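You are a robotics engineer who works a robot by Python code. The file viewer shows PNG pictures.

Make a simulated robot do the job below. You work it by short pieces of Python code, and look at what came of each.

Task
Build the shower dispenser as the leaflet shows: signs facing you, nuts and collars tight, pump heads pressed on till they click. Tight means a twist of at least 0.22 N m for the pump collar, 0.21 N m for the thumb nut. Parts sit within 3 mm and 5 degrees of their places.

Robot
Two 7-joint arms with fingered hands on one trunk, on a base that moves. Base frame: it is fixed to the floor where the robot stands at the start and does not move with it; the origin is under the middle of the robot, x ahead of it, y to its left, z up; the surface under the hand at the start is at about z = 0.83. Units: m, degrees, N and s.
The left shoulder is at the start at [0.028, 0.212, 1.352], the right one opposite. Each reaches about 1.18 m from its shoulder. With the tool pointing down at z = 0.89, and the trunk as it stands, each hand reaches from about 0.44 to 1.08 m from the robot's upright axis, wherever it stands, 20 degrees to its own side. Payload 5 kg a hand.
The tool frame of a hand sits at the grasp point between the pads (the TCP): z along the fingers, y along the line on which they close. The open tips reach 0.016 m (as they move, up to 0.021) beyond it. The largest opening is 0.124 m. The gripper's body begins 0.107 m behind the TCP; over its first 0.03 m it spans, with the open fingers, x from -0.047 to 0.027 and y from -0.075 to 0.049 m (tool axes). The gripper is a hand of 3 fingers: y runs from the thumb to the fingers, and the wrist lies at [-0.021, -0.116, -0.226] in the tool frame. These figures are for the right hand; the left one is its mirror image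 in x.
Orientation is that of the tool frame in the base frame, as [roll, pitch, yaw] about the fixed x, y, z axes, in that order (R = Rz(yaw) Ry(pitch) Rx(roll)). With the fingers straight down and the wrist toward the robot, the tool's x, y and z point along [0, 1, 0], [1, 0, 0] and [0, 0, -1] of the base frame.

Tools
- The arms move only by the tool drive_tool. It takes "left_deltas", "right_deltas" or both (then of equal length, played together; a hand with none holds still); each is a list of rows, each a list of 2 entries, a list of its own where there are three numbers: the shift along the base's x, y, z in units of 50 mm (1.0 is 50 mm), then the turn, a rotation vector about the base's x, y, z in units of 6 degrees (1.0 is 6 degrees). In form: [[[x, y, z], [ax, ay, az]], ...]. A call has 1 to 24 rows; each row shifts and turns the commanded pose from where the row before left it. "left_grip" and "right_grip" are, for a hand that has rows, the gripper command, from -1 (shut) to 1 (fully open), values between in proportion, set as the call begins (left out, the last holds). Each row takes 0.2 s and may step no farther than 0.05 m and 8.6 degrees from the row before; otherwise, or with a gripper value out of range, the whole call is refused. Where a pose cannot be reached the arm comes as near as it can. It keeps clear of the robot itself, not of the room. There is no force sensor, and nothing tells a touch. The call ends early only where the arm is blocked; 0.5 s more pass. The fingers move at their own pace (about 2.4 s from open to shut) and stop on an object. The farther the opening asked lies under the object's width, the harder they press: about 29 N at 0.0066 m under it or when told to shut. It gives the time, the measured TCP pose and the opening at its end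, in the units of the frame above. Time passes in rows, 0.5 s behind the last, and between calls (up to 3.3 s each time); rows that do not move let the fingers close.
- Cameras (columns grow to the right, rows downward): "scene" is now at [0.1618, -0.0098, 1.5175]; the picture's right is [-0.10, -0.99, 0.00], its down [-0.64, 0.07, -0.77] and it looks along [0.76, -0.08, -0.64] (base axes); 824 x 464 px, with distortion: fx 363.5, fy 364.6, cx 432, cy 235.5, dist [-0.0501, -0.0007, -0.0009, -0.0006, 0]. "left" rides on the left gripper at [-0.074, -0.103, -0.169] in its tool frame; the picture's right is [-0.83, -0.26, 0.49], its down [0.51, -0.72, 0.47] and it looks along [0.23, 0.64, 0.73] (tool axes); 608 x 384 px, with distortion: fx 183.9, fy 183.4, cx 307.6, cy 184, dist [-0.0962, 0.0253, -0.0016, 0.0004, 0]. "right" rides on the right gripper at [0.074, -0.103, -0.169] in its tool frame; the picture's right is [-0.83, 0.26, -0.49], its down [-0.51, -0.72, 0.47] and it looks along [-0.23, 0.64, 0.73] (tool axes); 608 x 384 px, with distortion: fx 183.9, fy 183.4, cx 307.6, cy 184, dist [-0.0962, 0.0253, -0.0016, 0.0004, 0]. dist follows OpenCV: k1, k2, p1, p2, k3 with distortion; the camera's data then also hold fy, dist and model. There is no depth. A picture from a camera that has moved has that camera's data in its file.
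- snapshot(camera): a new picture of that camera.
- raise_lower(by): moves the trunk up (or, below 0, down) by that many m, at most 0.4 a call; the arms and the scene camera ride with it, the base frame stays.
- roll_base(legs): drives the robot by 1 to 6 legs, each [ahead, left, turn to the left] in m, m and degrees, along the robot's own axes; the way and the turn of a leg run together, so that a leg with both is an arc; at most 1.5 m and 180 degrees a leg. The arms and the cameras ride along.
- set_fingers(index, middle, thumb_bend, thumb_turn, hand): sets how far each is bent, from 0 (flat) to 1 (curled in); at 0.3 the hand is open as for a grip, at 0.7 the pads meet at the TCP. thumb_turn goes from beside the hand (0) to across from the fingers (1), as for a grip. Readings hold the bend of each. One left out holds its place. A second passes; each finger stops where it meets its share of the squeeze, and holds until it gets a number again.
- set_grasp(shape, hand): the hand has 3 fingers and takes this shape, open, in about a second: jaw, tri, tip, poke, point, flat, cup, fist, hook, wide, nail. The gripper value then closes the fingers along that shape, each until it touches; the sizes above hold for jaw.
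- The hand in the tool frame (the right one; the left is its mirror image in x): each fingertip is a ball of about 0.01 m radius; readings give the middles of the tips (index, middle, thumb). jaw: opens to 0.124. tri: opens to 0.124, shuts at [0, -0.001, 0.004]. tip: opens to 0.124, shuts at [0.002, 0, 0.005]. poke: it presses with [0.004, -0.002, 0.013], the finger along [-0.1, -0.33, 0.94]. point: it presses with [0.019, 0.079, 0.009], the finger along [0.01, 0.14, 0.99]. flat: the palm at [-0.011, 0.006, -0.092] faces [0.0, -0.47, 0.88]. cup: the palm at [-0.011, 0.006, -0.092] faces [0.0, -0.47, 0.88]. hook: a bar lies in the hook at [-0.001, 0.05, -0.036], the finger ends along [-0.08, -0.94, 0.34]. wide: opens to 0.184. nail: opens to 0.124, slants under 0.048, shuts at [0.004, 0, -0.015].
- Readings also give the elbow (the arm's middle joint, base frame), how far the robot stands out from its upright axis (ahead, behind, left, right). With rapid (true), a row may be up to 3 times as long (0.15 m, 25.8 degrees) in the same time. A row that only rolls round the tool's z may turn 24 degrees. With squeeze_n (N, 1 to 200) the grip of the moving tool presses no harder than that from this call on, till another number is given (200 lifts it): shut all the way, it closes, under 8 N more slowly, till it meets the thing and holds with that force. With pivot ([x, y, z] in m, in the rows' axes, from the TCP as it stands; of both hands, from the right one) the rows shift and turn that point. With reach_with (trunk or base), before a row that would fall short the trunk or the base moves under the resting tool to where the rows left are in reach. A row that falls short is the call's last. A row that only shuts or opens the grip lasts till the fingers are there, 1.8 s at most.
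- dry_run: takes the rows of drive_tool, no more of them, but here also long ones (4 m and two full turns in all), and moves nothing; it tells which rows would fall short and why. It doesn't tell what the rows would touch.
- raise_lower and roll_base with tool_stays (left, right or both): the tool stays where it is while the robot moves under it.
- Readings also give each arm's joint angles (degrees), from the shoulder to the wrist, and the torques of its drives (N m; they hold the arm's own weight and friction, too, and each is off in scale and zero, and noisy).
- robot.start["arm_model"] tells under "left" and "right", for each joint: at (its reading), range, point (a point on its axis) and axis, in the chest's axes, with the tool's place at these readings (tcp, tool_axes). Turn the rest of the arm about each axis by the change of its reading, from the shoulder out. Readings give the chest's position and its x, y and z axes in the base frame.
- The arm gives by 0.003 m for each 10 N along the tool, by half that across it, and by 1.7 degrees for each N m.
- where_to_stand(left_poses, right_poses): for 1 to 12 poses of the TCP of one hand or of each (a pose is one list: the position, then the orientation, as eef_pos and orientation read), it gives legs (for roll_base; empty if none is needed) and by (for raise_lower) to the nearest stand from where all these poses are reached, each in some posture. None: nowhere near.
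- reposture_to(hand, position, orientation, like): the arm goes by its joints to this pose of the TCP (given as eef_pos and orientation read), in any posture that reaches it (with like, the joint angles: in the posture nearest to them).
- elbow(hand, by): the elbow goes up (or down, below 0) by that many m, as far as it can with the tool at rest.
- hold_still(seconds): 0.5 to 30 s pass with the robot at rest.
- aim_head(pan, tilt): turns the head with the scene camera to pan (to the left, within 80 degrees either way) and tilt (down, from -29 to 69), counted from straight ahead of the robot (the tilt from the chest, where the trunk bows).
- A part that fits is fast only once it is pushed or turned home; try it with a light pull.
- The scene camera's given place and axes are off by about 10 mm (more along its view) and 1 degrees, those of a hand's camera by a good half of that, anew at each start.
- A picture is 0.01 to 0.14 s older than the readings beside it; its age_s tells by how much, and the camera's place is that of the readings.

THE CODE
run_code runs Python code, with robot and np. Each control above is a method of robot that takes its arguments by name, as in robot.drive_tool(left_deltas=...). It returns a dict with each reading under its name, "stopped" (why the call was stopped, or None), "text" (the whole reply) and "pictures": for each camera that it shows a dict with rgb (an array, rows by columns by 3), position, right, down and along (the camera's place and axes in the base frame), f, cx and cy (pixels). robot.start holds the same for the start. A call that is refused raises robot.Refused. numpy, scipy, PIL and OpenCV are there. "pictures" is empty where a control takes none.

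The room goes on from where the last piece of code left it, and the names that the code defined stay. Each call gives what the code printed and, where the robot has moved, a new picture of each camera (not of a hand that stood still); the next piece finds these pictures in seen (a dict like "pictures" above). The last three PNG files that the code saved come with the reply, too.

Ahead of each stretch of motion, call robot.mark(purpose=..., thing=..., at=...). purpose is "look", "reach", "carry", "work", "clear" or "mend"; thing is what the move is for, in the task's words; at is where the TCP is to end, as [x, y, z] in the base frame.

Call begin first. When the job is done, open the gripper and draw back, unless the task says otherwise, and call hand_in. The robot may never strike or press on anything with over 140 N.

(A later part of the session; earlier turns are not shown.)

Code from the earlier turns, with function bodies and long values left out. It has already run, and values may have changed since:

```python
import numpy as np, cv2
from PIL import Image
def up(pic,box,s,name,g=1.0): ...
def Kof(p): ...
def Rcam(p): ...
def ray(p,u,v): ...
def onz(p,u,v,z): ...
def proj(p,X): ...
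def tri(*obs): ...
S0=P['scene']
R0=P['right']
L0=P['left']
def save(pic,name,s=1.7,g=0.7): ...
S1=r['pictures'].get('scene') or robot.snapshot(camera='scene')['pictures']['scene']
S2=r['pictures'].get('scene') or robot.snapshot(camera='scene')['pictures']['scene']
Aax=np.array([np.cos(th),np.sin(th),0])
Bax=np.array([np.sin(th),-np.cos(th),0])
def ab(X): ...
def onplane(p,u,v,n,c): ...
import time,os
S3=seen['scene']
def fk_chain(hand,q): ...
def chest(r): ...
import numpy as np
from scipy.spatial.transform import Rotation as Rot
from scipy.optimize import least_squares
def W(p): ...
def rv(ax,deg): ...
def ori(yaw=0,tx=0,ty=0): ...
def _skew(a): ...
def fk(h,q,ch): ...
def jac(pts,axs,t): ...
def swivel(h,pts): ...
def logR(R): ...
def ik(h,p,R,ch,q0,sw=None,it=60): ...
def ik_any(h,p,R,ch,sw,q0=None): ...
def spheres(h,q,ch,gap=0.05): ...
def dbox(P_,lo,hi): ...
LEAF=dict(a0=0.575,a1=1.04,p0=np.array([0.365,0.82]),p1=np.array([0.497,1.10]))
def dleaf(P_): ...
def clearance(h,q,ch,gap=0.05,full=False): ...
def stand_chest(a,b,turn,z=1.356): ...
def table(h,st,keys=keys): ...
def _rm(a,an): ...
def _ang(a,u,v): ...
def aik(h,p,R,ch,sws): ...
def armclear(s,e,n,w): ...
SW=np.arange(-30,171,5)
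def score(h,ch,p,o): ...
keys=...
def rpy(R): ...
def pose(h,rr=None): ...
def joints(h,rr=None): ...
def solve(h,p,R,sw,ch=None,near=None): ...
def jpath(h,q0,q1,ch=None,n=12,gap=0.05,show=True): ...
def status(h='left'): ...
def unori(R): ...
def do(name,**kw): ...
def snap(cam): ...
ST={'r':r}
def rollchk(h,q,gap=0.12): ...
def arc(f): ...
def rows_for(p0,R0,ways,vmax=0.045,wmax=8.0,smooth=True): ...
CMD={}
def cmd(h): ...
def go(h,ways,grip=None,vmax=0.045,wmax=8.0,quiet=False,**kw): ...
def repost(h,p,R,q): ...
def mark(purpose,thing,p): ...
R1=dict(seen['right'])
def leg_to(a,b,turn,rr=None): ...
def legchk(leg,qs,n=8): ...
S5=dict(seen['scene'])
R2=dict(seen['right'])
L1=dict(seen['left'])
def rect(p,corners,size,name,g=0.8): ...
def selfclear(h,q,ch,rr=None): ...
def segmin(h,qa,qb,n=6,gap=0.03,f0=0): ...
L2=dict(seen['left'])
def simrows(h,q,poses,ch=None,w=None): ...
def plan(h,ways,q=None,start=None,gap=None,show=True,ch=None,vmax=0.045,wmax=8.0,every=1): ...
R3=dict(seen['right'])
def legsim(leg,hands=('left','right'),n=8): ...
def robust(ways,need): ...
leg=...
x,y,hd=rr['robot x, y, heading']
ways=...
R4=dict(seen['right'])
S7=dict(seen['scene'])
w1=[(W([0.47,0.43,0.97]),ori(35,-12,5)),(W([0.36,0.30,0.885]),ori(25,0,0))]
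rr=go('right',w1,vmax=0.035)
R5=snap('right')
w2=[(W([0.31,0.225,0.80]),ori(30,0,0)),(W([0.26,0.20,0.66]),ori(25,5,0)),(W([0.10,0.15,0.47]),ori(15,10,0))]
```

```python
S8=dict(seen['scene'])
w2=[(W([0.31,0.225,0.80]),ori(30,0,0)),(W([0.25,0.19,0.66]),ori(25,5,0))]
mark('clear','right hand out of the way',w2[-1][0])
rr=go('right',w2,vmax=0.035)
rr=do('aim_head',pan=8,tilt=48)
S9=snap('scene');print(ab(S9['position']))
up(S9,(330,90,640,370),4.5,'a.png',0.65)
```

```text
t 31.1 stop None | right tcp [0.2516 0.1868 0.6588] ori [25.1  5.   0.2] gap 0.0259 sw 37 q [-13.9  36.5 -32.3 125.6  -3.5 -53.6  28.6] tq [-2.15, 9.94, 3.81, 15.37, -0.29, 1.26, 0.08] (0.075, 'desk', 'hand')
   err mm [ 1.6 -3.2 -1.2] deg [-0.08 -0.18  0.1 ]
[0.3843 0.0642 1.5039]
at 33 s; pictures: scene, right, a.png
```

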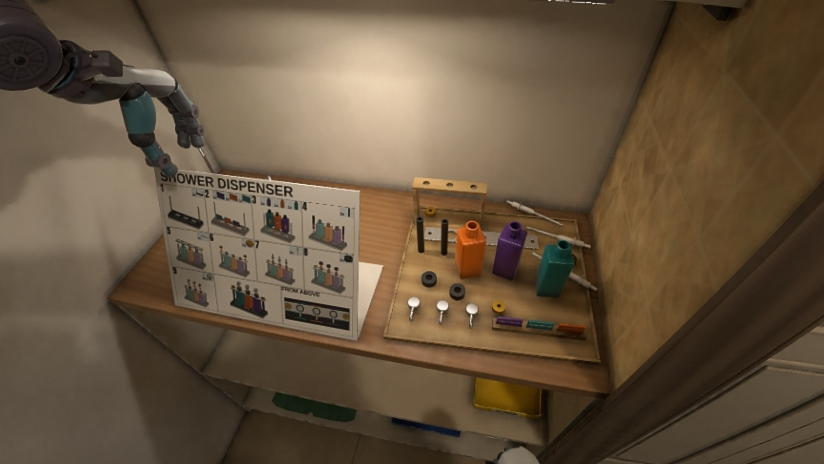

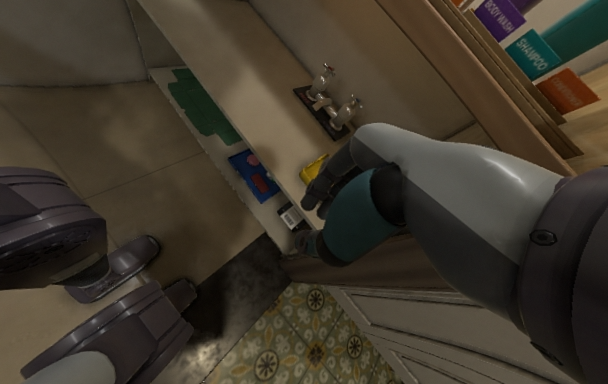

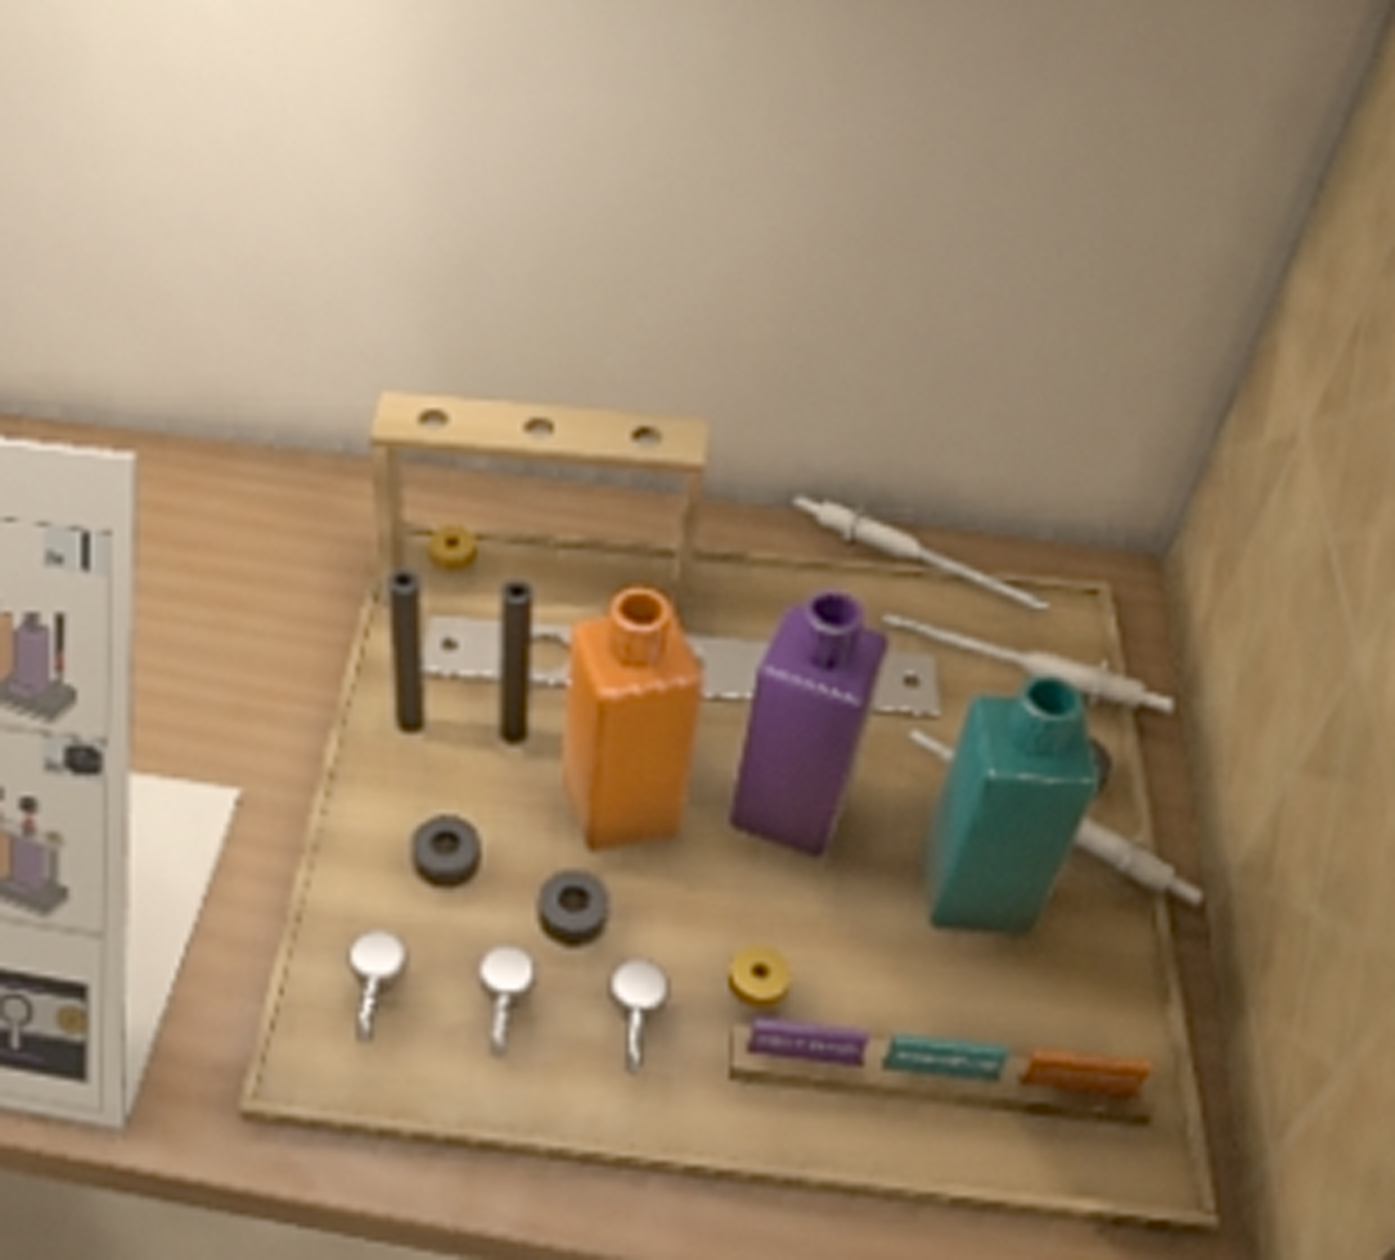

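```python
R6=dict(seen['right']);L3=snap('left')
src5='''
from PIL import ImageDraw
def crop(pic,c,half,size=500,g=0.65,lines=None,pts=None,label=None,norm=False):
    if np.isscalar(half): half=(half,half)
    s=size/(2*half[0]);w=size;h=int(2*half[1]*s);x0=c[0]-half[0];y0=c[1]-half[1]
    M=np.array([[1/s,0,x0],[0,1/s,y0]])
    im=cv2.warpAffine(pic['rgb'].astype(np.float32),M,(w,h),flags=cv2.INTER_CUBIC|cv2.WARP_INVERSE_MAP)
    if norm: im=im*250/np.percentile(im,99.5)
    im=(255*(np.clip(im,0,255)/255)**g).astype(np.uint8)
    f=lambda uv:(np.atleast_2d(uv)-[x0,y0])*s
    for i,L in enumerate(lines or []):
        col=(0,255,0)
        if isinstance(L,tuple): L,col=L
        cv2.polylines(im,[np.round(f(proj(pic,L))*16).astype(np.int32)],False,col,1,cv2.LINE_AA,4)
    for X in (pts if pts is not None else []):
        uv=f(proj(pic,X) if len(X)==3 else X)[0];cv2.drawMarker(im,(int(round(uv[0])),int(round(uv[1]))),(255,0,255),cv2.MARKER_CROSS,9,1)
    I=Image.fromarray(im);D=ImageDraw.Draw(I);st=5 if half[0]<=22 else 10 if half[0]<=70 else 20 if half[0]<=160 else 50
    for u in range(int(np.ceil(x0/st))*st,int(x0+2*half[0])+1,st): D.line([((u-x0)*s,0),((u-x0)*s,6)],fill=(0,255,255));D.text(((u-x0)*s-8,7),str(u),fill=(0,255,255))
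    for v in range(int(np.ceil(y0/st))*st,int(y0+2*half[1])+1,st): D.line([(0,(v-y0)*s),(6,(v-y0)*s)],fill=(0,255,255));D.text((8,(v-y0)*s-5),str(v),fill=(0,255,255))
    if label: D.text((30,h-14),label,fill=(255,255,0))
    return np.array(I)
def mont(ims,name,cols=3):
    h=max(i.shape[0] for i in ims);w=max(i.shape[1] for i in ims);rows=(len(ims)+cols-1)//cols
    M=np.zeros((h*rows,w*min(cols,len(ims)),3),np.uint8)
    for k,i in enumerate(ims): M[(k//cols)*h:(k//cols)*h+i.shape[0],(k%cols)*w:(k%cols)*w+i.shape[1]]=i
    Image.fromarray(M).save(name)
def circ(c,r_,ax=(0,0,1),n=40):
    ax=np.array(ax,float);ax/=np.linalg.norm(ax);u=np.cross(ax,[1,0,0.1]);u/=np.linalg.norm(u);v=np.cross(ax,u);t=np.linspace(0,2*np.pi,n+1)
    return np.array(c)+r_*(np.cos(t)[:,None]*u+np.sin(t)[:,None]*v)
'''
open('kin5.py','w').write(src5);exec(src5)
mont([crop(R0,(240,55),55,700,label='R0'),crop(R1,(252,62),55,700,label='R1')],'a.png')
mont([crop(R2,(152,55),55,700,label='R2'),crop(S9,(240,165),45,700,label='S9')],'b.png')
mont([crop(R6,(530,55),(80,55),900,label='R6',norm=True)],'c.png')
```

```text
at 33 s; pictures: a.png, b.png, c.png
```

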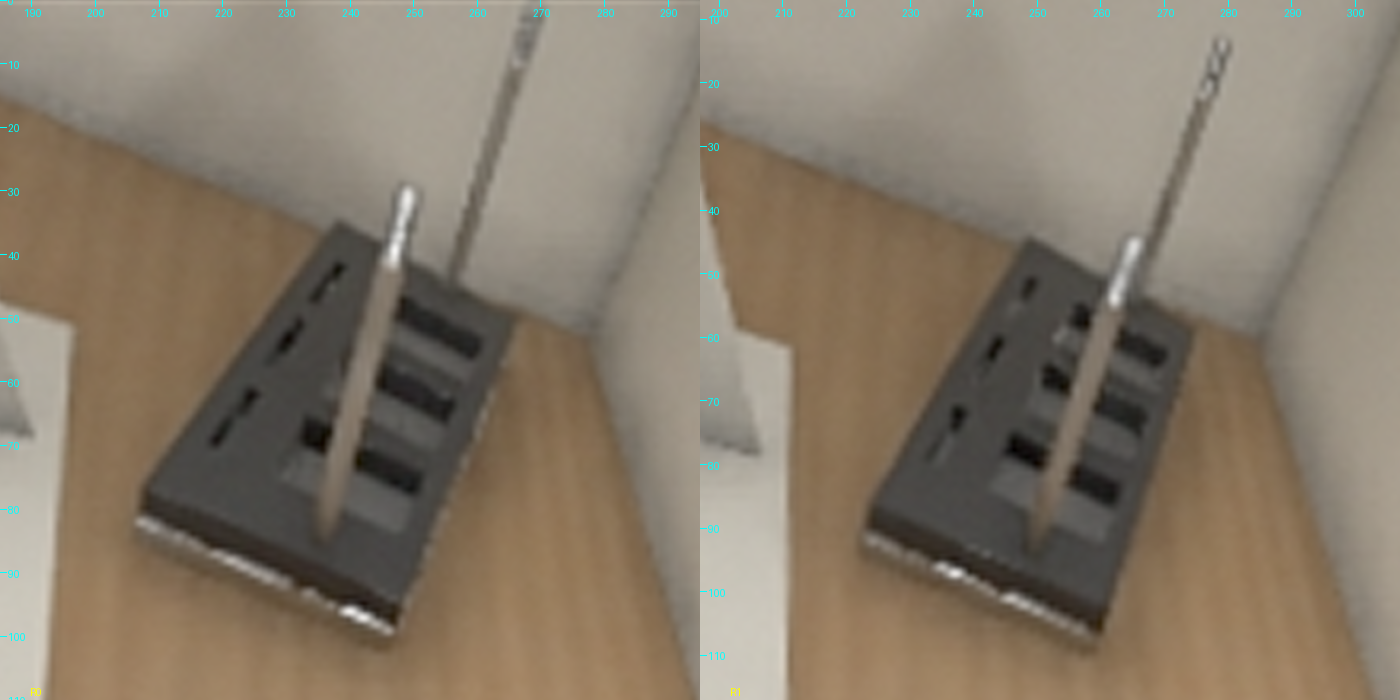

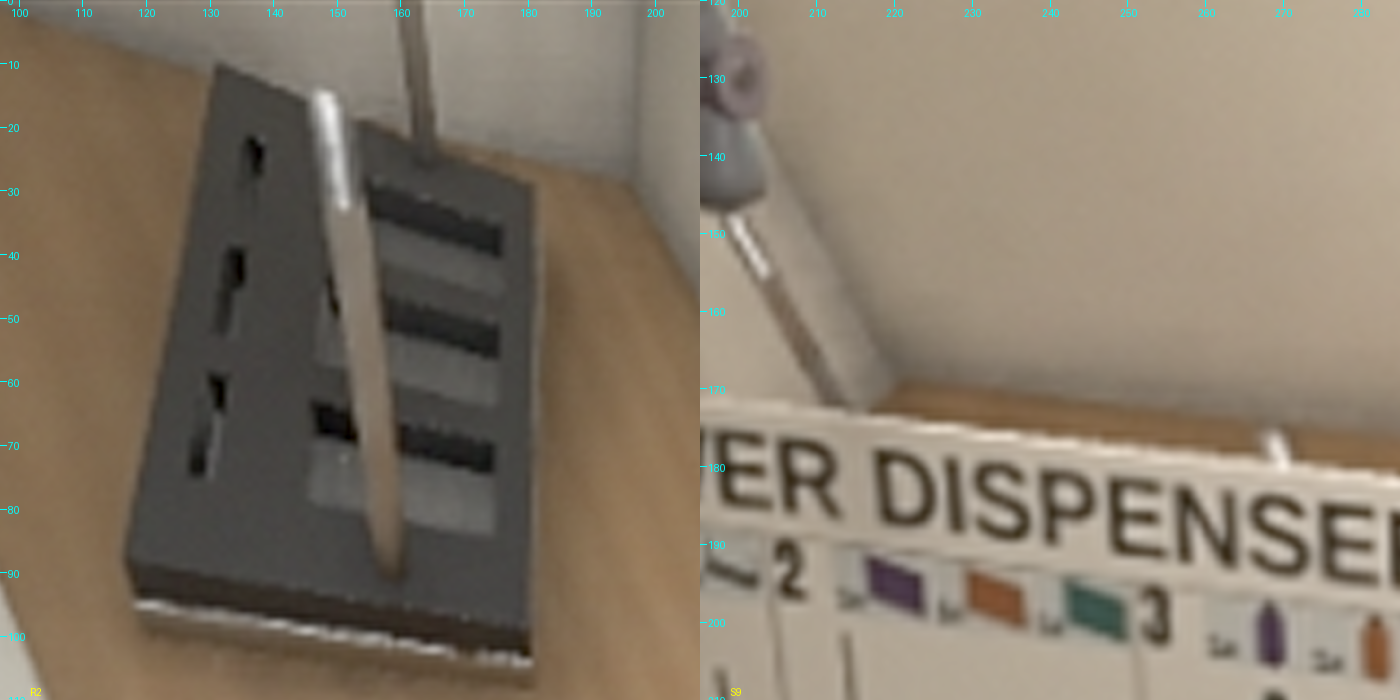

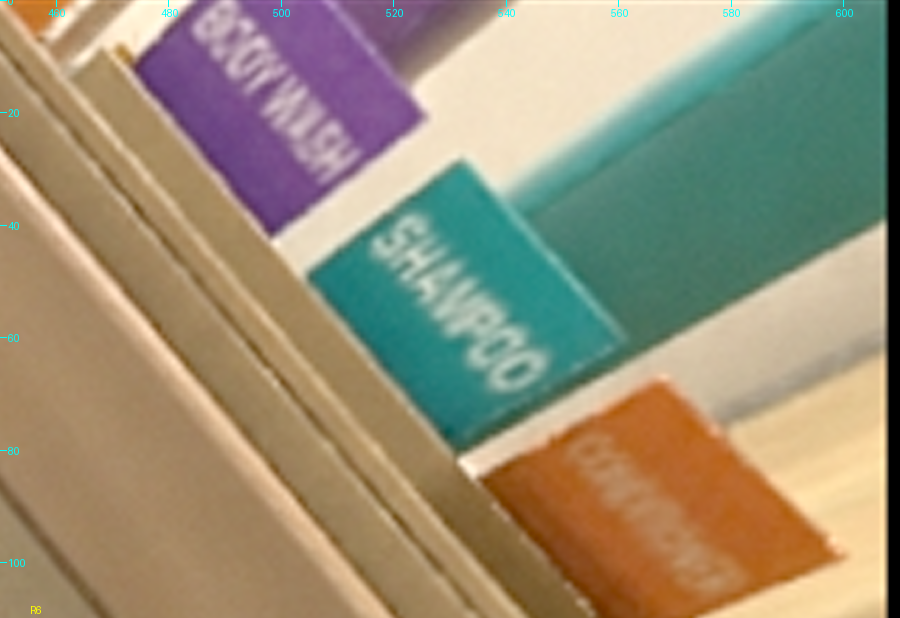

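```python
PICS=dict(S0=S0,S1=S1,S2=S2,S3=S3,S5=S5,S7=S7,S8=S8,S9=S9,L0=L0,L1=L1,L2=L2,L3=L3,R0=R0,R1=R1,R2=R2,R3=R3,R4=R4,R5=R5,R6=R6)
O_=W([1.045,0.505,1.096]);U_=W([-1,0,0]);V_=W([0,0.368-0.505,0.818-1.096]);V_/=np.linalg.norm(V_)
def rectp(p,O,U,V,w,h,res=0.001):
    uu,vv=np.meshgrid(np.arange(w)*res,np.arange(h)*res);X=O+uu[...,None]*U+vv[...,None]*V
    Y=(X.reshape(-1,3)-p['position'])@Rcam(p);ok=(Y[:,2]>0.02)&(np.hypot(Y[:,0],Y[:,1])<2.4*Y[:,2])
    uv=proj(p,X.reshape(-1,3));uv[~ok]=-100;uv=uv.reshape(h,w,2).astype(np.float32)
    return cv2.remap(p['rgb'],uv[...,0],uv[...,1],cv2.INTER_CUBIC)
def feat(im):
    g=np.log(im.astype(np.float32)+10);return cv2.GaussianBlur(g,(0,0),1.5)-cv2.GaussianBlur(g,(0,0),10)
def subpk(r_):
    _,mx,_,(x,y)=cv2.minMaxLoc(r_)
    if x in(0,r_.shape[1]-1) or y in (0,r_.shape[0]-1): return None
    f=lambda a,b,c:0.5*(a-c)/(a-2*b+c)
    return x+f(r_[y,x-1],r_[y,x],r_[y,x+1]),y+f(r_[y-1,x],r_[y,x],r_[y+1,x]),mx
Ob=O_-0.04*U_-0.04*V_
ref=feat(rectp(S9,Ob,U_,V_,530,390))
cells=[(x,y) for x in range(95,470,52) for y in (95,145,195,245,300)]
OBSV={}
def match_leaf(name):
    p=PICS[name];F=feat(rectp(p,Ob,U_,V_,530,390));n=0
    for x,y in cells:
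        T=ref[y-24:y+25,x-24:x+25];Sx=F[y-54:y+55,x-54:x+55]
        pk=subpk(cv2.matchTemplate(Sx,T,cv2.TM_CCOEFF_NORMED))
        if pk and pk[2]>0.8:
            uv=proj(p,Ob+0.001*((x+pk[0]-30)*U_+(y+pk[1]-30)*V_))
            if 8<uv[0]<p['rgb'].shape[1]-8 and 8<uv[1]<p['rgb'].shape[0]-8: OBSV.setdefault('lf%d_%d'%(x,y),{})[name]=uv;n+=1
    return n
for k in PICS:
    if k not in('R0','R1','R2','R6'):print(k,match_leaf(k),end='; ')
pts=dict(sl1=[0.52,0.605,0.939],head1=[0.497,0.447,0.858],col1=[0.481,0.519,0.854],nutB=[0.52,0.745,0.84],orange=[0.403,0.565,0.985],rack1=[0.52,0.74,0.93])
for i,names in enumerate([('S8','S9','S5'),('R0','R1','R2'),('R3','R5','L2')]):
    ims=[]
    for n in names:
        p=PICS[n]
        for X in ([0.50,0.68,0.89],[0.46,0.48,0.85]):
            ims.append(crop(p,proj(p,W(X)),55 if n[0]=='S' else 70,600,label=n))
    mont(ims[0::2]+ims[1::2],'abc'[i]+'.png')
```

```text
S0 40; S1 40; S2 24; S3 37; S5 34; S7 14; S8 14; S9 40; L0 35; L1 28; L2 35; L3 35; R3 16; R4 17; R5 4;
at 33 s; pictures: a.png, b.png, c.png
```

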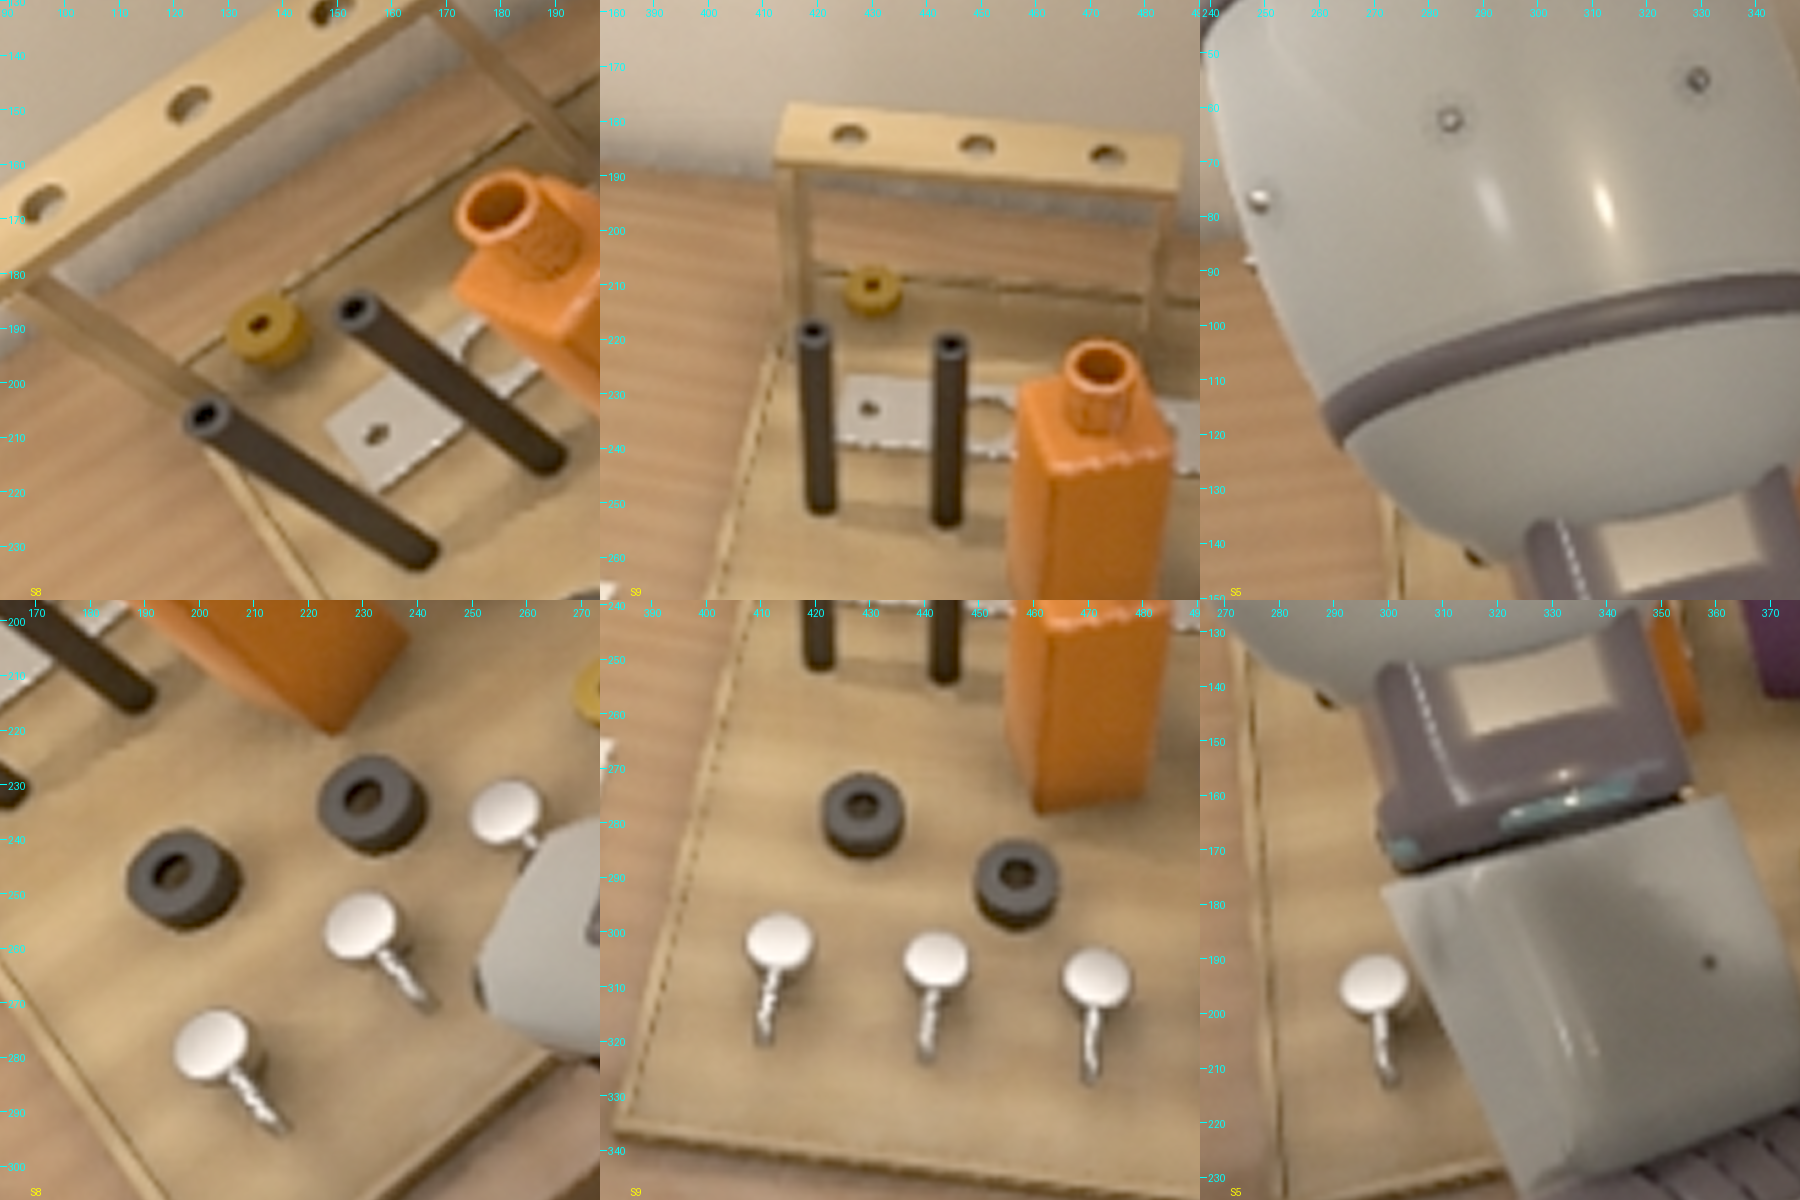

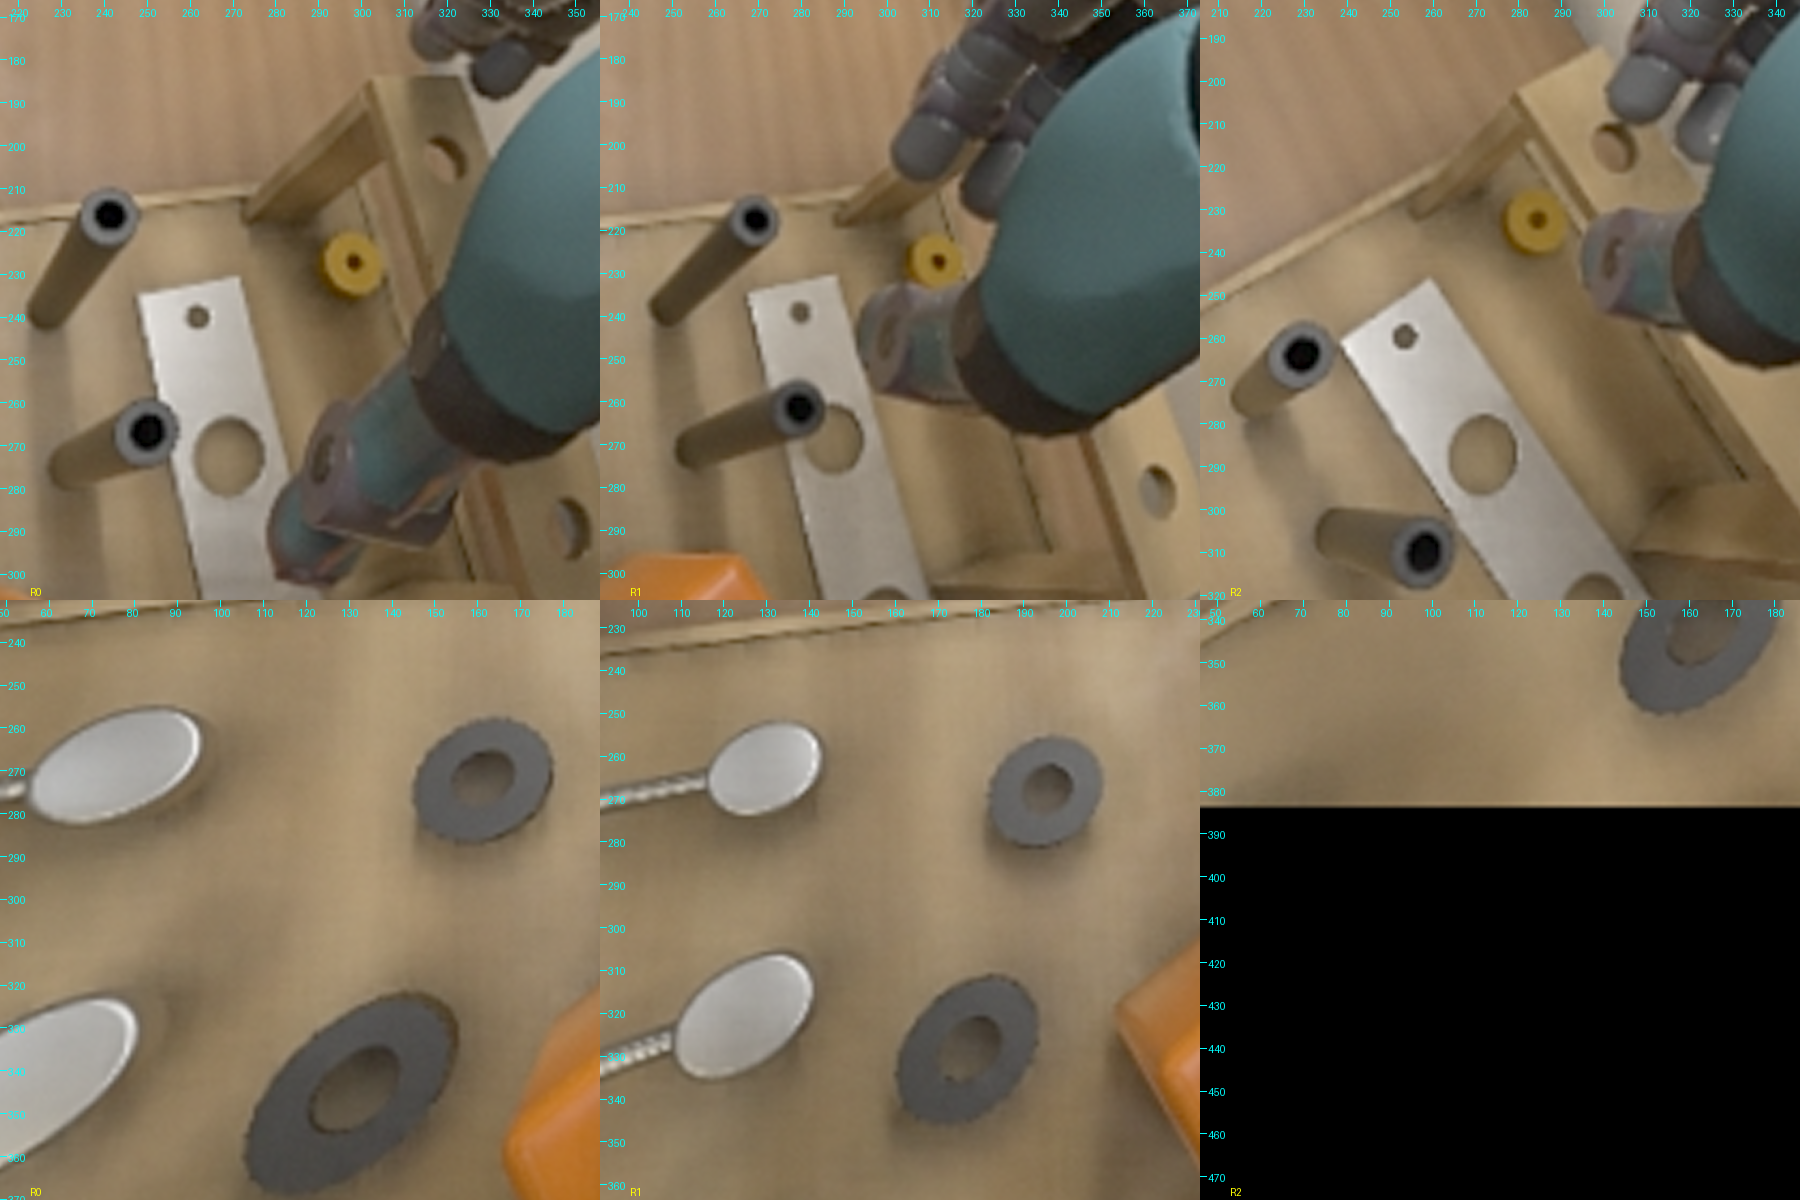

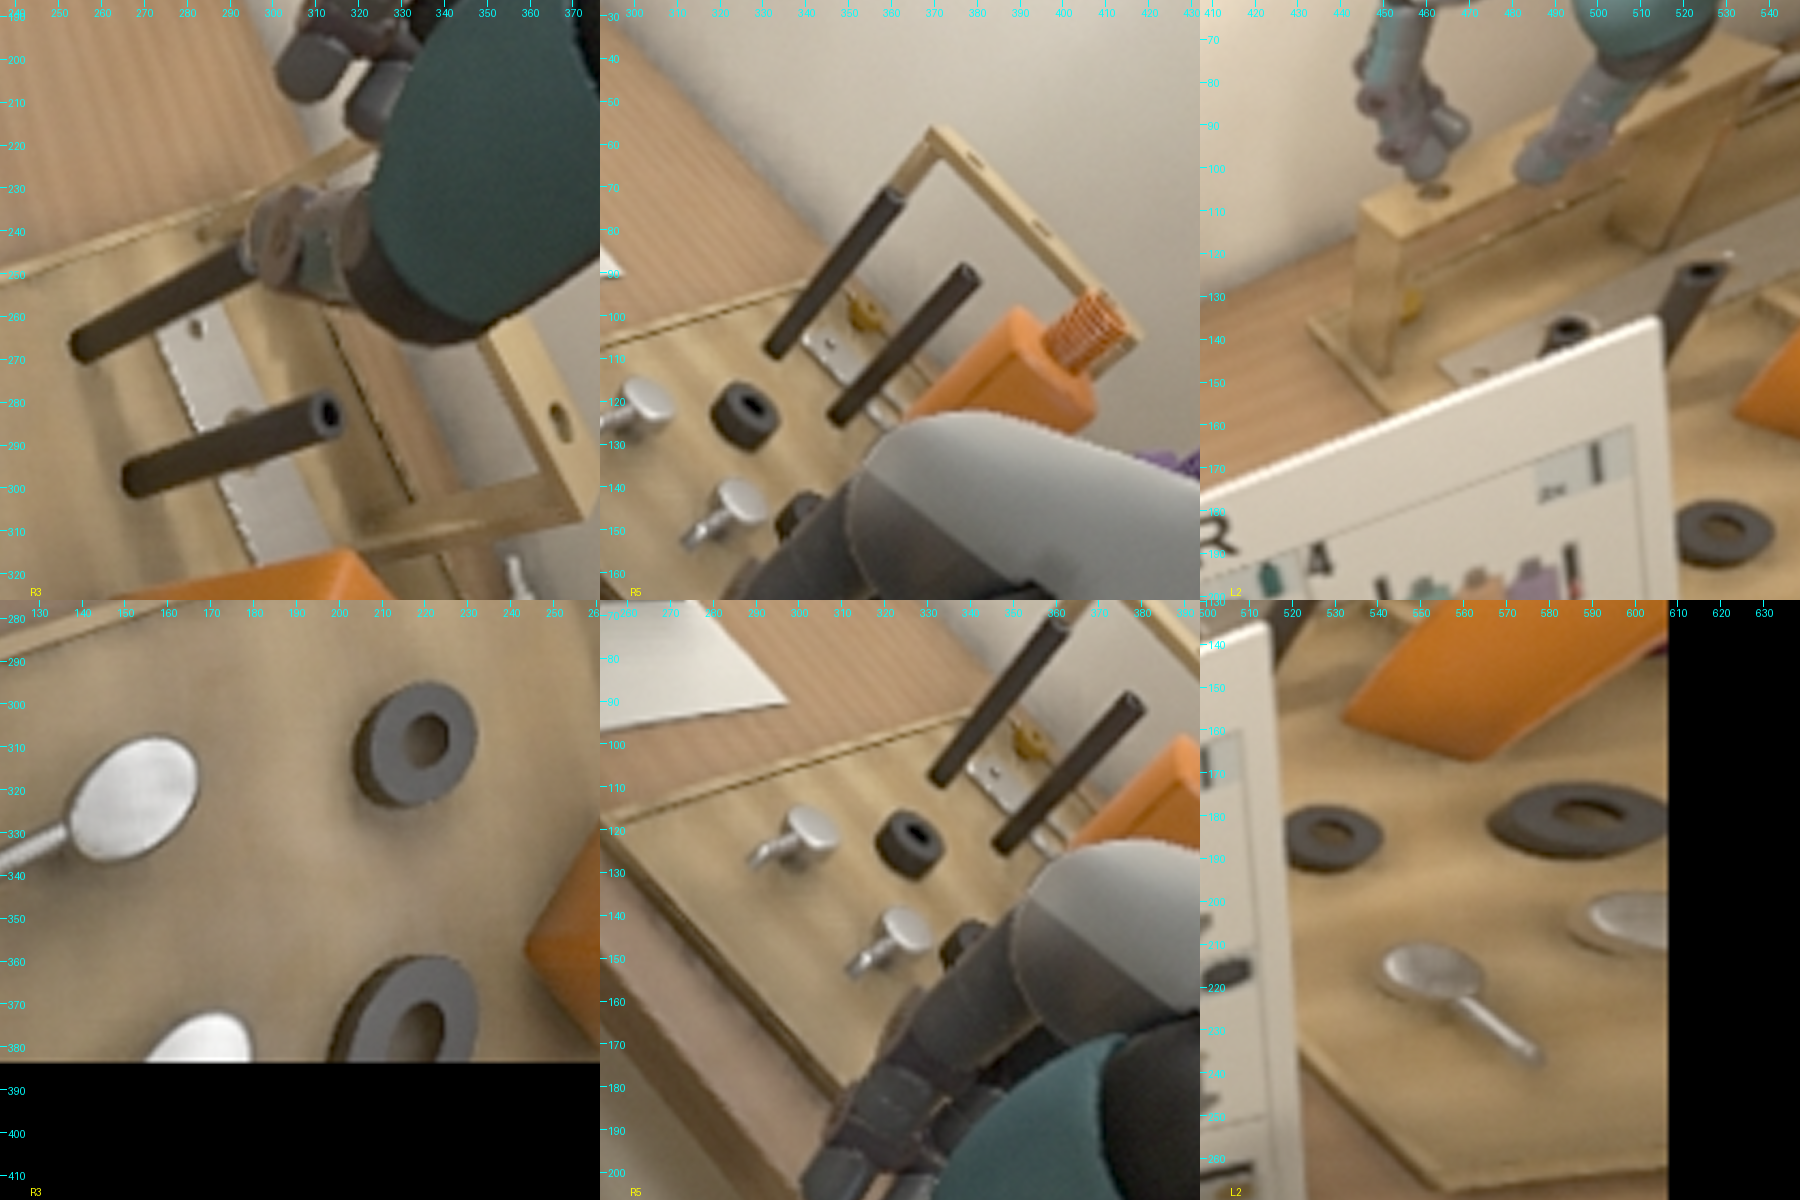

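```python
def addm(name,row,col,d):
    p=PICS[name];half=55 if name[0]=='S' else 70;c=proj(p,W([[0.50,0.68,0.89],[0.46,0.48,0.85]][row]));s=600/(2*half)
    for k,(x,y) in d.items(): OBSV.setdefault(k,{})[name]=np.array([c[0]-half+(x-600*col)/s,c[1]-half+(y-600*row)/s])
addm('S8',0,0,dict(sl1=(205,415),sl2=(353,309),nutB=(259,324),orange=(496,207),barL=(376,434),rack1=(42,205),rack2=(188,105)))
addm('S8',1,0,dict(col1=(171,872),col2=(363,796),head1=(211,1045),head2=(360,927),head3=(505,812)))
addm('S9',0,1,dict(sl1=(814,330),sl2=(950,345),nutB=(871,285),orange=(1100,366),barL=(869,408),rack1=(849,134),rack2=(977,146),rack3=(1107,156)))
addm('S9',1,1,dict(col1=(862,806),col2=(1018,874),head1=(779,940),head2=(936,959),head3=(1096,977)))
addm('S5',1,2,dict(head1=(1374,984)))
addm('R0',0,0,dict(sl1=(109,215),sl2=(147,432),nutB=(354,262),barL=(198,317),rack1=(446,159),bar1=(229,457)))
addm('R0',1,0,dict(col1=(483,777),col2=(354,1090),head1=(118,765)))
addm('R1',0,1,dict(sl1=(755,219),sl2=(800,408),nutB=(938,261),barL=(800,312),rack3=(1157,492)))
addm('R1',1,1,dict(col1=(1048,788),col2=(971,1048),head1=(765,768),head2=(745,1015)))
addm('R2',0,2,dict(sl1=(1302,354),sl2=(1423,552),nutB=(1537,220),barL=(1404,336),rack1=(1613,149),bar1=(1483,455)))
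addm('R3',0,0,dict(sl2=(327,413),barL=(197,328),rack3=(560,423)));addm('R3',1,0,dict(col1=(427,740),head1=(133,798)))
addm('R5',0,1,dict(sl2=(968,270),col1=(752,405),head1=(650,399),head2=(741,497),barL=(830,344)))
addm('L2',0,2,dict(sl1=(1570,326),sl2=(1702,269),rack1=(1435,191),rack3=(1674,78)));addm('L2',1,2,dict(col1=(1331,829),col2=(1589,811),head1=(1433,967)))
def add(name,**d):
    for k,v in d.items(): OBSV.setdefault(k,{})[name]=np.array(v,float)
add('R0',rodR0=(249.2,30.2),rodRb0=(236.3,83.5),fr0=(207.5,76.5),br0=(248,95),fl0=(238.5,34.5),bl0=(266.5,49.5),orange=(219.3,367.5))
add('R1',rodR0=(265.2,45.2),rodL0=(279,13.8),rodRb0=(250,91.5),fr0=(223.5,86.5),br0=(260.5,102),fl0=(248.7,44.3),bl0=(274.5,58),orange=(268,341))
add('R2',rodR0=(148,15.3),rodRb0=(158.3,89.5),fr0=(116.7,88),br0=(180,98),fl0=(131,10),bl0=(181,29.5))
add('S9',rodR0=(268.5,175.8));add('S0',rodR0=(410,172.3),rodL0=(385.2,137.5),sl1=(493.3,252.8),head1=(448.3,315.8),head2=(468,332),col1=(476.3,305.3),col2=(491,328))
src6='''
from scipy.sparse import lil_matrix
CAL={'S':np.zeros(6),'L':np.zeros(6),'R':np.zeros(6)}
PT={}
def fix(p,kind,extra=None):
    "picture with the mount error taken out"
    raw=p.get('raw',p);c=CAL[kind] if extra is None else CAL[kind]+extra;R=Rcam(raw);q=dict(raw);q['raw']=raw
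    q['position']=np.array(raw['position'])+R@c[:3];R=R@Rot.from_rotvec(c[3:]).as_matrix();q['right'],q['down'],q['along']=R[:,0],R[:,1],R[:,2];return q
def pj(Y,p):
    x=Y[:,0]/Y[:,2];y=Y[:,1]/Y[:,2];r2=x*x+y*y;k1,k2,p1,p2,k3=p['dist'];f=1+k1*r2+k2*r2*r2
    return np.stack([p['f']*(x*f+2*p1*x*y+p2*(r2+2*x*x))+p['cx'],p['fy']*(y*f+p1*(r2+2*y*y)+2*p2*x*y)+p['cy']],1)
def bundle(sig_t=0.0007,sig_r=0.0015,show=True,skip=(),tipobs=None):
    names=[k for k in PICS if k not in skip and any(k in o for o in OBSV.values())];ks=[k for k,o in OBSV.items() if len([n for n in o if n in names])>=2]
    X0=np.array([PT[k] if k in PT else tri(*[(PICS[n],*uv) for n,uv in OBSV[k].items() if n in names])[0] for k in ks])
    by={n:[i for i,k in enumerate(ks) if n in OBSV[k]] for n in names};uv={n:np.array([OBSV[ks[i]][n] for i in by[n]]).reshape(-1,2) for n in names}
    wt={n:np.array([0.6 if ks[i].startswith('lf') else 0.4 for i in by[n]]) for n in names}
    raw={n:PICS[n].get('raw',PICS[n]) for n in names};RC={n:Rcam(raw[n]) for n in names};kinds='SLR';nb=18+6*len(names)
    def res(x):
        X=x[nb:].reshape(-1,3);out=[]
        for j,n in enumerate(names):
            c=x[6*kinds.index(n[0]):][:6]+x[18+6*j:][:6];R=RC[n];o=raw[n]['position']+R@c[:3];R=R@Rot.from_rotvec(c[3:]).as_matrix()
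            out.append(((pj((X[by[n]]-o)@R,raw[n])-uv[n])/wt[n][:,None]).ravel())
        out.append(x[:18]/np.tile([.008]*3+[.015]*3,3));out.append(x[18:nb]/np.tile([sig_t]*3+[sig_r]*3,len(names)))
        for (Xc,u_,p_,w_) in (tipobs or []):
            c=x[6:12];out.append(((pj((Xc-c[:3])@Rot.from_rotvec(c[3:]).as_matrix(),p_)-u_)/w_).ravel())
        return np.concatenate(out)
    x0=np.r_[np.concatenate([CAL[k] for k in kinds]),np.zeros(6*len(names)),X0.ravel()]
    s=least_squares(res,x0,loss='soft_l1',x_scale=0.001,max_nfev=25)
    x=s.x;cov=np.linalg.inv(s.jac.T@s.jac);sd=np.sqrt(np.diag(cov))
    for i,k in enumerate(kinds):
        CAL[k]=x[6*i:6*i+6].copy()
        if show: print(k,(CAL[k][:3]*1000).round(1),np.degrees(CAL[k][3:]).round(2),'sd',(sd[6*i:6*i+3]*1000).round(1),np.degrees(sd[6*i+3:6*i+6]).round(2))
    r_=res(x);i0=0
    for j,n in enumerate(names):
        m=2*len(by[n]);e=r_[i0:i0+m].reshape(-1,2)*wt[n][:,None];i0+=m;d=x[18+6*j:][:6]
        if show and len(e): w=np.linalg.norm(e,axis=1).argmax();print(n,len(e),'rms %.2f'%np.sqrt((e**2).mean()),ks[by[n][w]],e[w].round(1),(d[:3]*1000).round(1),np.degrees(d[3:]).round(2))
    for i,k in enumerate(ks): PT[k]=x[nb+3*i:][:3].copy();PSD[k]=sd[nb+3*i:][:3]
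    for n in PICS: PICS[n]=fix(PICS[n],n[0])
PSD={}
def showpts(*ks):
    for k in (ks or [k for k in PT if not k.startswith('lf')]): print(k,ab(PT[k]).round(4),(PSD[k]*1000).round(1))
'''
open('kin6.py','w').write(src6);exec(src6)
t0=time.time();bundle();print(time.time()-t0);showpts()
```

```text
S [ 6.5 -1.1  1.9] [ 0.09 -0.02  0.94] sd [1.1 1.4 1.5] [0.08 0.08 0.09]
L [6.1 3.  1.6] [0.44 0.47 0.33] sd [1.5 1.3 1.9] [0.12 0.16 0.12]
R [1.8 3.4 3.7] [-0.29  0.16  0.09] sd [1.4 1.1 1.4] [0.13 0.13 0.1 ]
S0 47 rms 0.15 sl1 [-0.1 -0.6] [-0.2 -0.   0.8] [-0.    0.   -0.01]
S1 40 rms 0.08 lf459_145 [-0.4  0.1] [-0.  -0.1  0.1] [0.03 0.01 0.  ]
S2 24 rms 0.07 lf407_95 [-0.2 -0. ] [-0.   0.1  0. ] [-0.01  0.02 -0.  ]
S3 37 rms 0.09 lf407_300 [ 0.4 -0. ] [-0.   0.1 -0.1] [-0.   -0.01 -0.01]
S5 35 rms 0.09 lf459_145 [0.  0.3] [ 0.1  0.  -0.1] [-0.01 -0.02  0.  ]
S7 14 rms 0.20 lf407_145 [-0.5  0.2] [-0. -0. -0.] [ 0.01 -0.01  0.01]
S8 26 rms 0.17 lf407_145 [-0.6  0.2] [ 0.2 -0.1 -0.2] [-0.   -0.01  0.01]
S9 54 rms 0.10 lf407_300 [-0.4 -0.2] [ 0.  -0.  -0.2] [-0.    0.01  0.  ]
L0 35 rms 0.19 lf407_300 [-1.3 -0.2] [ 0.3 -0.3 -0.4] [ 0.05  0.04 -0.  ]
L1 28 rms 6.09 lf407_300 [45.5  2.9] [-0.5  0.6 -0.6] [-0.08  0.06  0.01]
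L2 42 rms 0.25 lf407_300 [-1.9 -0.3] [ 0.3 -0.5  0.4] [ 0.03 -0.02  0.  ]
L3 35 rms 0.27 lf407_300 [-2.1 -0.2] [-0.2  0.2  0.6] [-0.   -0.08 -0.  ]
R0 16 rms 0.19 rodRb0 [-0.7 -0.4] [-0.   0.3  1. ] [-0.02  0.04 -0.  ]
R1 17 rms 0.32 bl0 [1.  0.2] [ 0.1  1.  -0.3] [-0.15  0.01  0.02]
R2 12 rms 0.18 bl0 [-0.4 -0.2] [-0.3 -1.1  0. ] [ 0.09 -0.05 -0.02]
R3 21 rms 0.24 lf459_145 [ 0.4 -0.4] [ 0.4  0.  -0. ] [ 0.01 -0.02  0.  ]
R4 17 rms 0.21 lf459_145 [ 0.3 -0.5] [-0.6 -0.4  0. ] [ 0.   -0.03 -0.02]
R5 9 rms 0.30 lf407_300 [-0.   0.7] [ 0.5  0.1 -0.3] [0.01 0.04 0.02]
8.761901378631592
sl1 [0.5141 0.6063 0.9448] [1.2 1.1 2. ]
sl2 [0.4593 0.609  0.9444] [1.1 1.1 2. ]
nutB [0.5154 0.7292 0.8534] [1.8 1.7 2.9]
orange [0.3984 0.57   0.983 ] [1.1 1.1 2. ]
barL [0.5035 0.6602 0.8443] [1.4 1.3 2.3]
rack1 [0.5187 0.7056 0.9628] [1.4 1.4 2.1]
rack2 [0.4642 0.7075 0.9632] [7.6 7.8 8.5]
col1 [0.479  0.5232 0.8533] [1.1 1.  2. ]
col2 [0.4129 0.5017 0.8535] [1.  1.  2.1]
head1 [0.4968 0.452  0.8588] [1.  0.9 2. ]
head2 [0.4372 0.4546 0.8588] [1. 1. 2.]
head3 [0.3776 0.4586 0.8572] [3.8 4.7 9.1]
rack3 [0.4097 0.7077 0.9648] [1.3 1.7 2.1]
bar1 [0.4504 0.664  0.8429] [1.5 2.  5.2]
rodR0 [0.8737 0.6407 0.9858] [2.3 1.4 2.2]
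rodRb0 [0.8598 0.6384 0.8734] [9.7 3.8 7.8]
fr0 [0.8891 0.5807 0.8507] [7.8 4.6 6.8]
br0 [0.874  0.6783 0.8404] [10.3  3.3  8.3]
fl0 [1.147  0.6663 0.857 ] [21.6  9.7 10.5]
bl0 [1.0936 0.75   0.8688] [32.   9.6 15.1]
rodL0 [1.1098 0.7168 0.9862] [6.4 2.2 3.1]
at 33 s; pictures: none, as the robot has not moved
```

```python
OBSV.pop('lf407_300');PT.pop('lf407_300');bundle(show=False)
lf=np.array([ab(PT[k]) for k in PT if k.startswith('lf')]);A_=np.c_[np.ones(len(lf)),lf[:,0]-0.8,lf[:,2]-1.096];co=np.linalg.lstsq(A_,lf[:,1],rcond=None)[0];print('leaflet plane b=',co,np.abs(A_@co-lf[:,1]).max())
nl=Bax-co[1]*Aax-co[2]*np.array([0,0,1.]);cl=co[0]-0.8*co[1]-1.096*co[2]
for uv in ((359.5,191),(158,168),(357.5,338),(175,306)): print(ab(onplane(PICS['S9'],*uv,nl,cl)))
for uv in ((590,213),(609,394),(362,188),(109,298)): print(ab(onz(PICS['S9'],*uv,0.826)))
ways=[(W([0.874,0.56,1.15]),ori(10,4,0)),(W([0.874,0.62,1.09]),ori(10,5,0)),(W([0.874,0.641,1.02]),ori(10,5,0)),(W([0.874,0.641,0.96]),ori(10,5,0)),(W([0.625,0.678,0.963]),ori(-4,5,0))]
qe=plan('left',ways)
```

```text
leaflet plane b= [0.5106 0.0049 0.5781] 0.0012220656359569482
[0.5924 0.5087 1.0945]
[1.0025 0.5099 1.0931]
[0.591  0.3618 0.8404]
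[1.0132 0.3593 0.8325]
[0.0985 0.8206 0.826 ]
[0.109 0.342 0.826]
[0.7302 0.8123 0.826 ]
[1.1909 0.3488 0.826 ]
0 [0.868 0.493 1.17 ] elb [ 1.05 -0.02  1.38] sw 90 lim j4 27 (0.067, 'leftwall', 'elbow') self 0.39
1 [0.871 0.526 1.16 ] elb [1.05 0.01 1.39] sw 92 lim j4 32 (0.061, 'upshelf', 'hand') self 0.38
2 [0.874 0.56  1.15 ] elb [1.04 0.05 1.4 ] sw 95 lim j3 35 (0.053, 'upshelf', 'hand') self 0.38
3 [0.874 0.59  1.12 ] elb [1.03 0.08 1.4 ] sw 98 lim j3 34 (0.039, 'upshelf', 'hand') self 0.37
4 [0.874 0.62  1.09 ] elb [1.02 0.11 1.4 ] sw 101 lim j3 33 (0.013, 'upshelf', 'wrist') self 0.37
5 [0.874 0.63  1.055] elb [1.01 0.12 1.39] sw 103 lim j3 32 (0.025, 'upshelf', 'wrist') self 0.37
6 [0.874 0.641 1.02 ] elb [1.01 0.14 1.38] sw 105 lim j3 31 (0.049, 'upshelf', 'wrist') self 0.36
7 [0.874 0.641 0.99 ] elb [1.   0.14 1.37] sw 107 lim j3 30 (0.061, 'leaflet', 'hand') self 0.36
8 [0.874 0.641 0.96 ] elb [1.   0.15 1.36] sw 109 lim j3 30 (0.044, 'leaflet', 'hand') self 0.36
9 [0.832 0.647 0.96 ] elb [0.99 0.17 1.36] sw 109 lim j3 30 (0.048, 'leaflet', 'cam') self 0.36
10 [0.791 0.653 0.961] elb [0.98 0.19 1.36] sw 108 lim j3 30 (0.051, 'leaflet', 'cam') self 0.35
11 [0.75  0.66  0.962] elb [0.97 0.21 1.36] sw 108 lim j3 30 (0.053, 'leaflet', 'cam') self 0.35
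12 [0.708 0.666 0.962] elb [0.95 0.23 1.36] sw 108 lim j3 31 (0.056, 'leaflet', 'cam') self 0.34
13 [0.666 0.672 0.962] elb [0.93 0.25 1.36] sw 108 lim j3 31 (0.059, 'leaflet', 'cam') self 0.34
14 [0.625 0.678 0.963] elb [0.91 0.27 1.36] sw 108 lim j3 32 (0.057, 'back', 'hand') self 0.33
rows 15 worst (0.013, 'upshelf', 'wrist') joint margin 27 q end [ 108.   45. -115.   94.   63.  -46.   57.]
at 33 s; pictures: none, as the robot has not moved
```

```python
LEAF.update(a0=0.588,a1=1.015,p0=np.array([0.358,0.83]),p1=np.array([0.511,1.097]))
NP={'L':3,'S':9,'R':6}
def shot(cam='left',keep=True):
    k=cam[0].upper();p=fix(snap(cam),k);p['pose']=pose('left');p['tips']=np.array(ST['r']['left_fingertips']);NP[k]+=1;n=k+str(NP[k]);p['name']=n;ALL[n]=p;return p
ALL={}
mark('reach','base of the dispenser (right rod)',W([0.874,0.641,0.96]))
w=[(W([0.872,0.565,1.145]),ori(10,0,0)),(W([0.874,0.60,1.10]),ori(10,0,0))]
plan('left',w,show=False);go('left',w,vmax=0.04);L4=shot()
w=[(W([0.874,0.638,1.025]),ori(10,2,0))]
plan('left',w,show=False);go('left',w,vmax=0.03);L5=shot()
tipc=lambda p:[p['pose'][0]+p['pose'][1]@t for t in p['tips']]
mont([crop(p,(330,220),(110,90),880,pts=[PT['rodR0'],PT['rodL0']]+tipc(p),label=p['name']) for p in (L4,L5)],'a.png')
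```

```text
rows 5 worst (0.044, 'leaflet', 'tip') joint margin 26 q end [ 121.   72. -114.  103.   67.  -53.   46.]
t 34.4 stop None | left tcp [0.8726 0.6007 1.0993] ori [10.2  0.1 -0. ] gap 0.0555 sw 99 q [ 119.9   72.4 -113.   102.8   67.1  -53.4   46.3] tq [28.49, -10.96, 21.78, -0.67, -0.66, 0.53, 0.39] (0.042, 'leaflet', 'tip')
   err mm [-1.4  0.7 -0.7] deg [ 0.1  -0.02  0.2 ]
rows 2 worst (0.045, 'upshelf', 'wrist') joint margin 32 q end [ 114.   66. -115.   94.   67.  -47.   47.]
t 36.1 stop None | left tcp [0.8743 0.6366 1.0247] ori [10.1  1.9 -0. ] gap 0.0555 sw 104 q [ 114.2   66.3 -115.2   94.5   67.1  -46.6   47.1] tq [32.69, -7.9, 21.24, -0.88, -0.57, 0.51, 0.32] (0.057, 'upshelf', 'wrist')
   err mm [ 0.3 -1.4 -0.3] deg [-0.1   0.02  0.1 ]
at 36 s; pictures: scene, left, a.png
```

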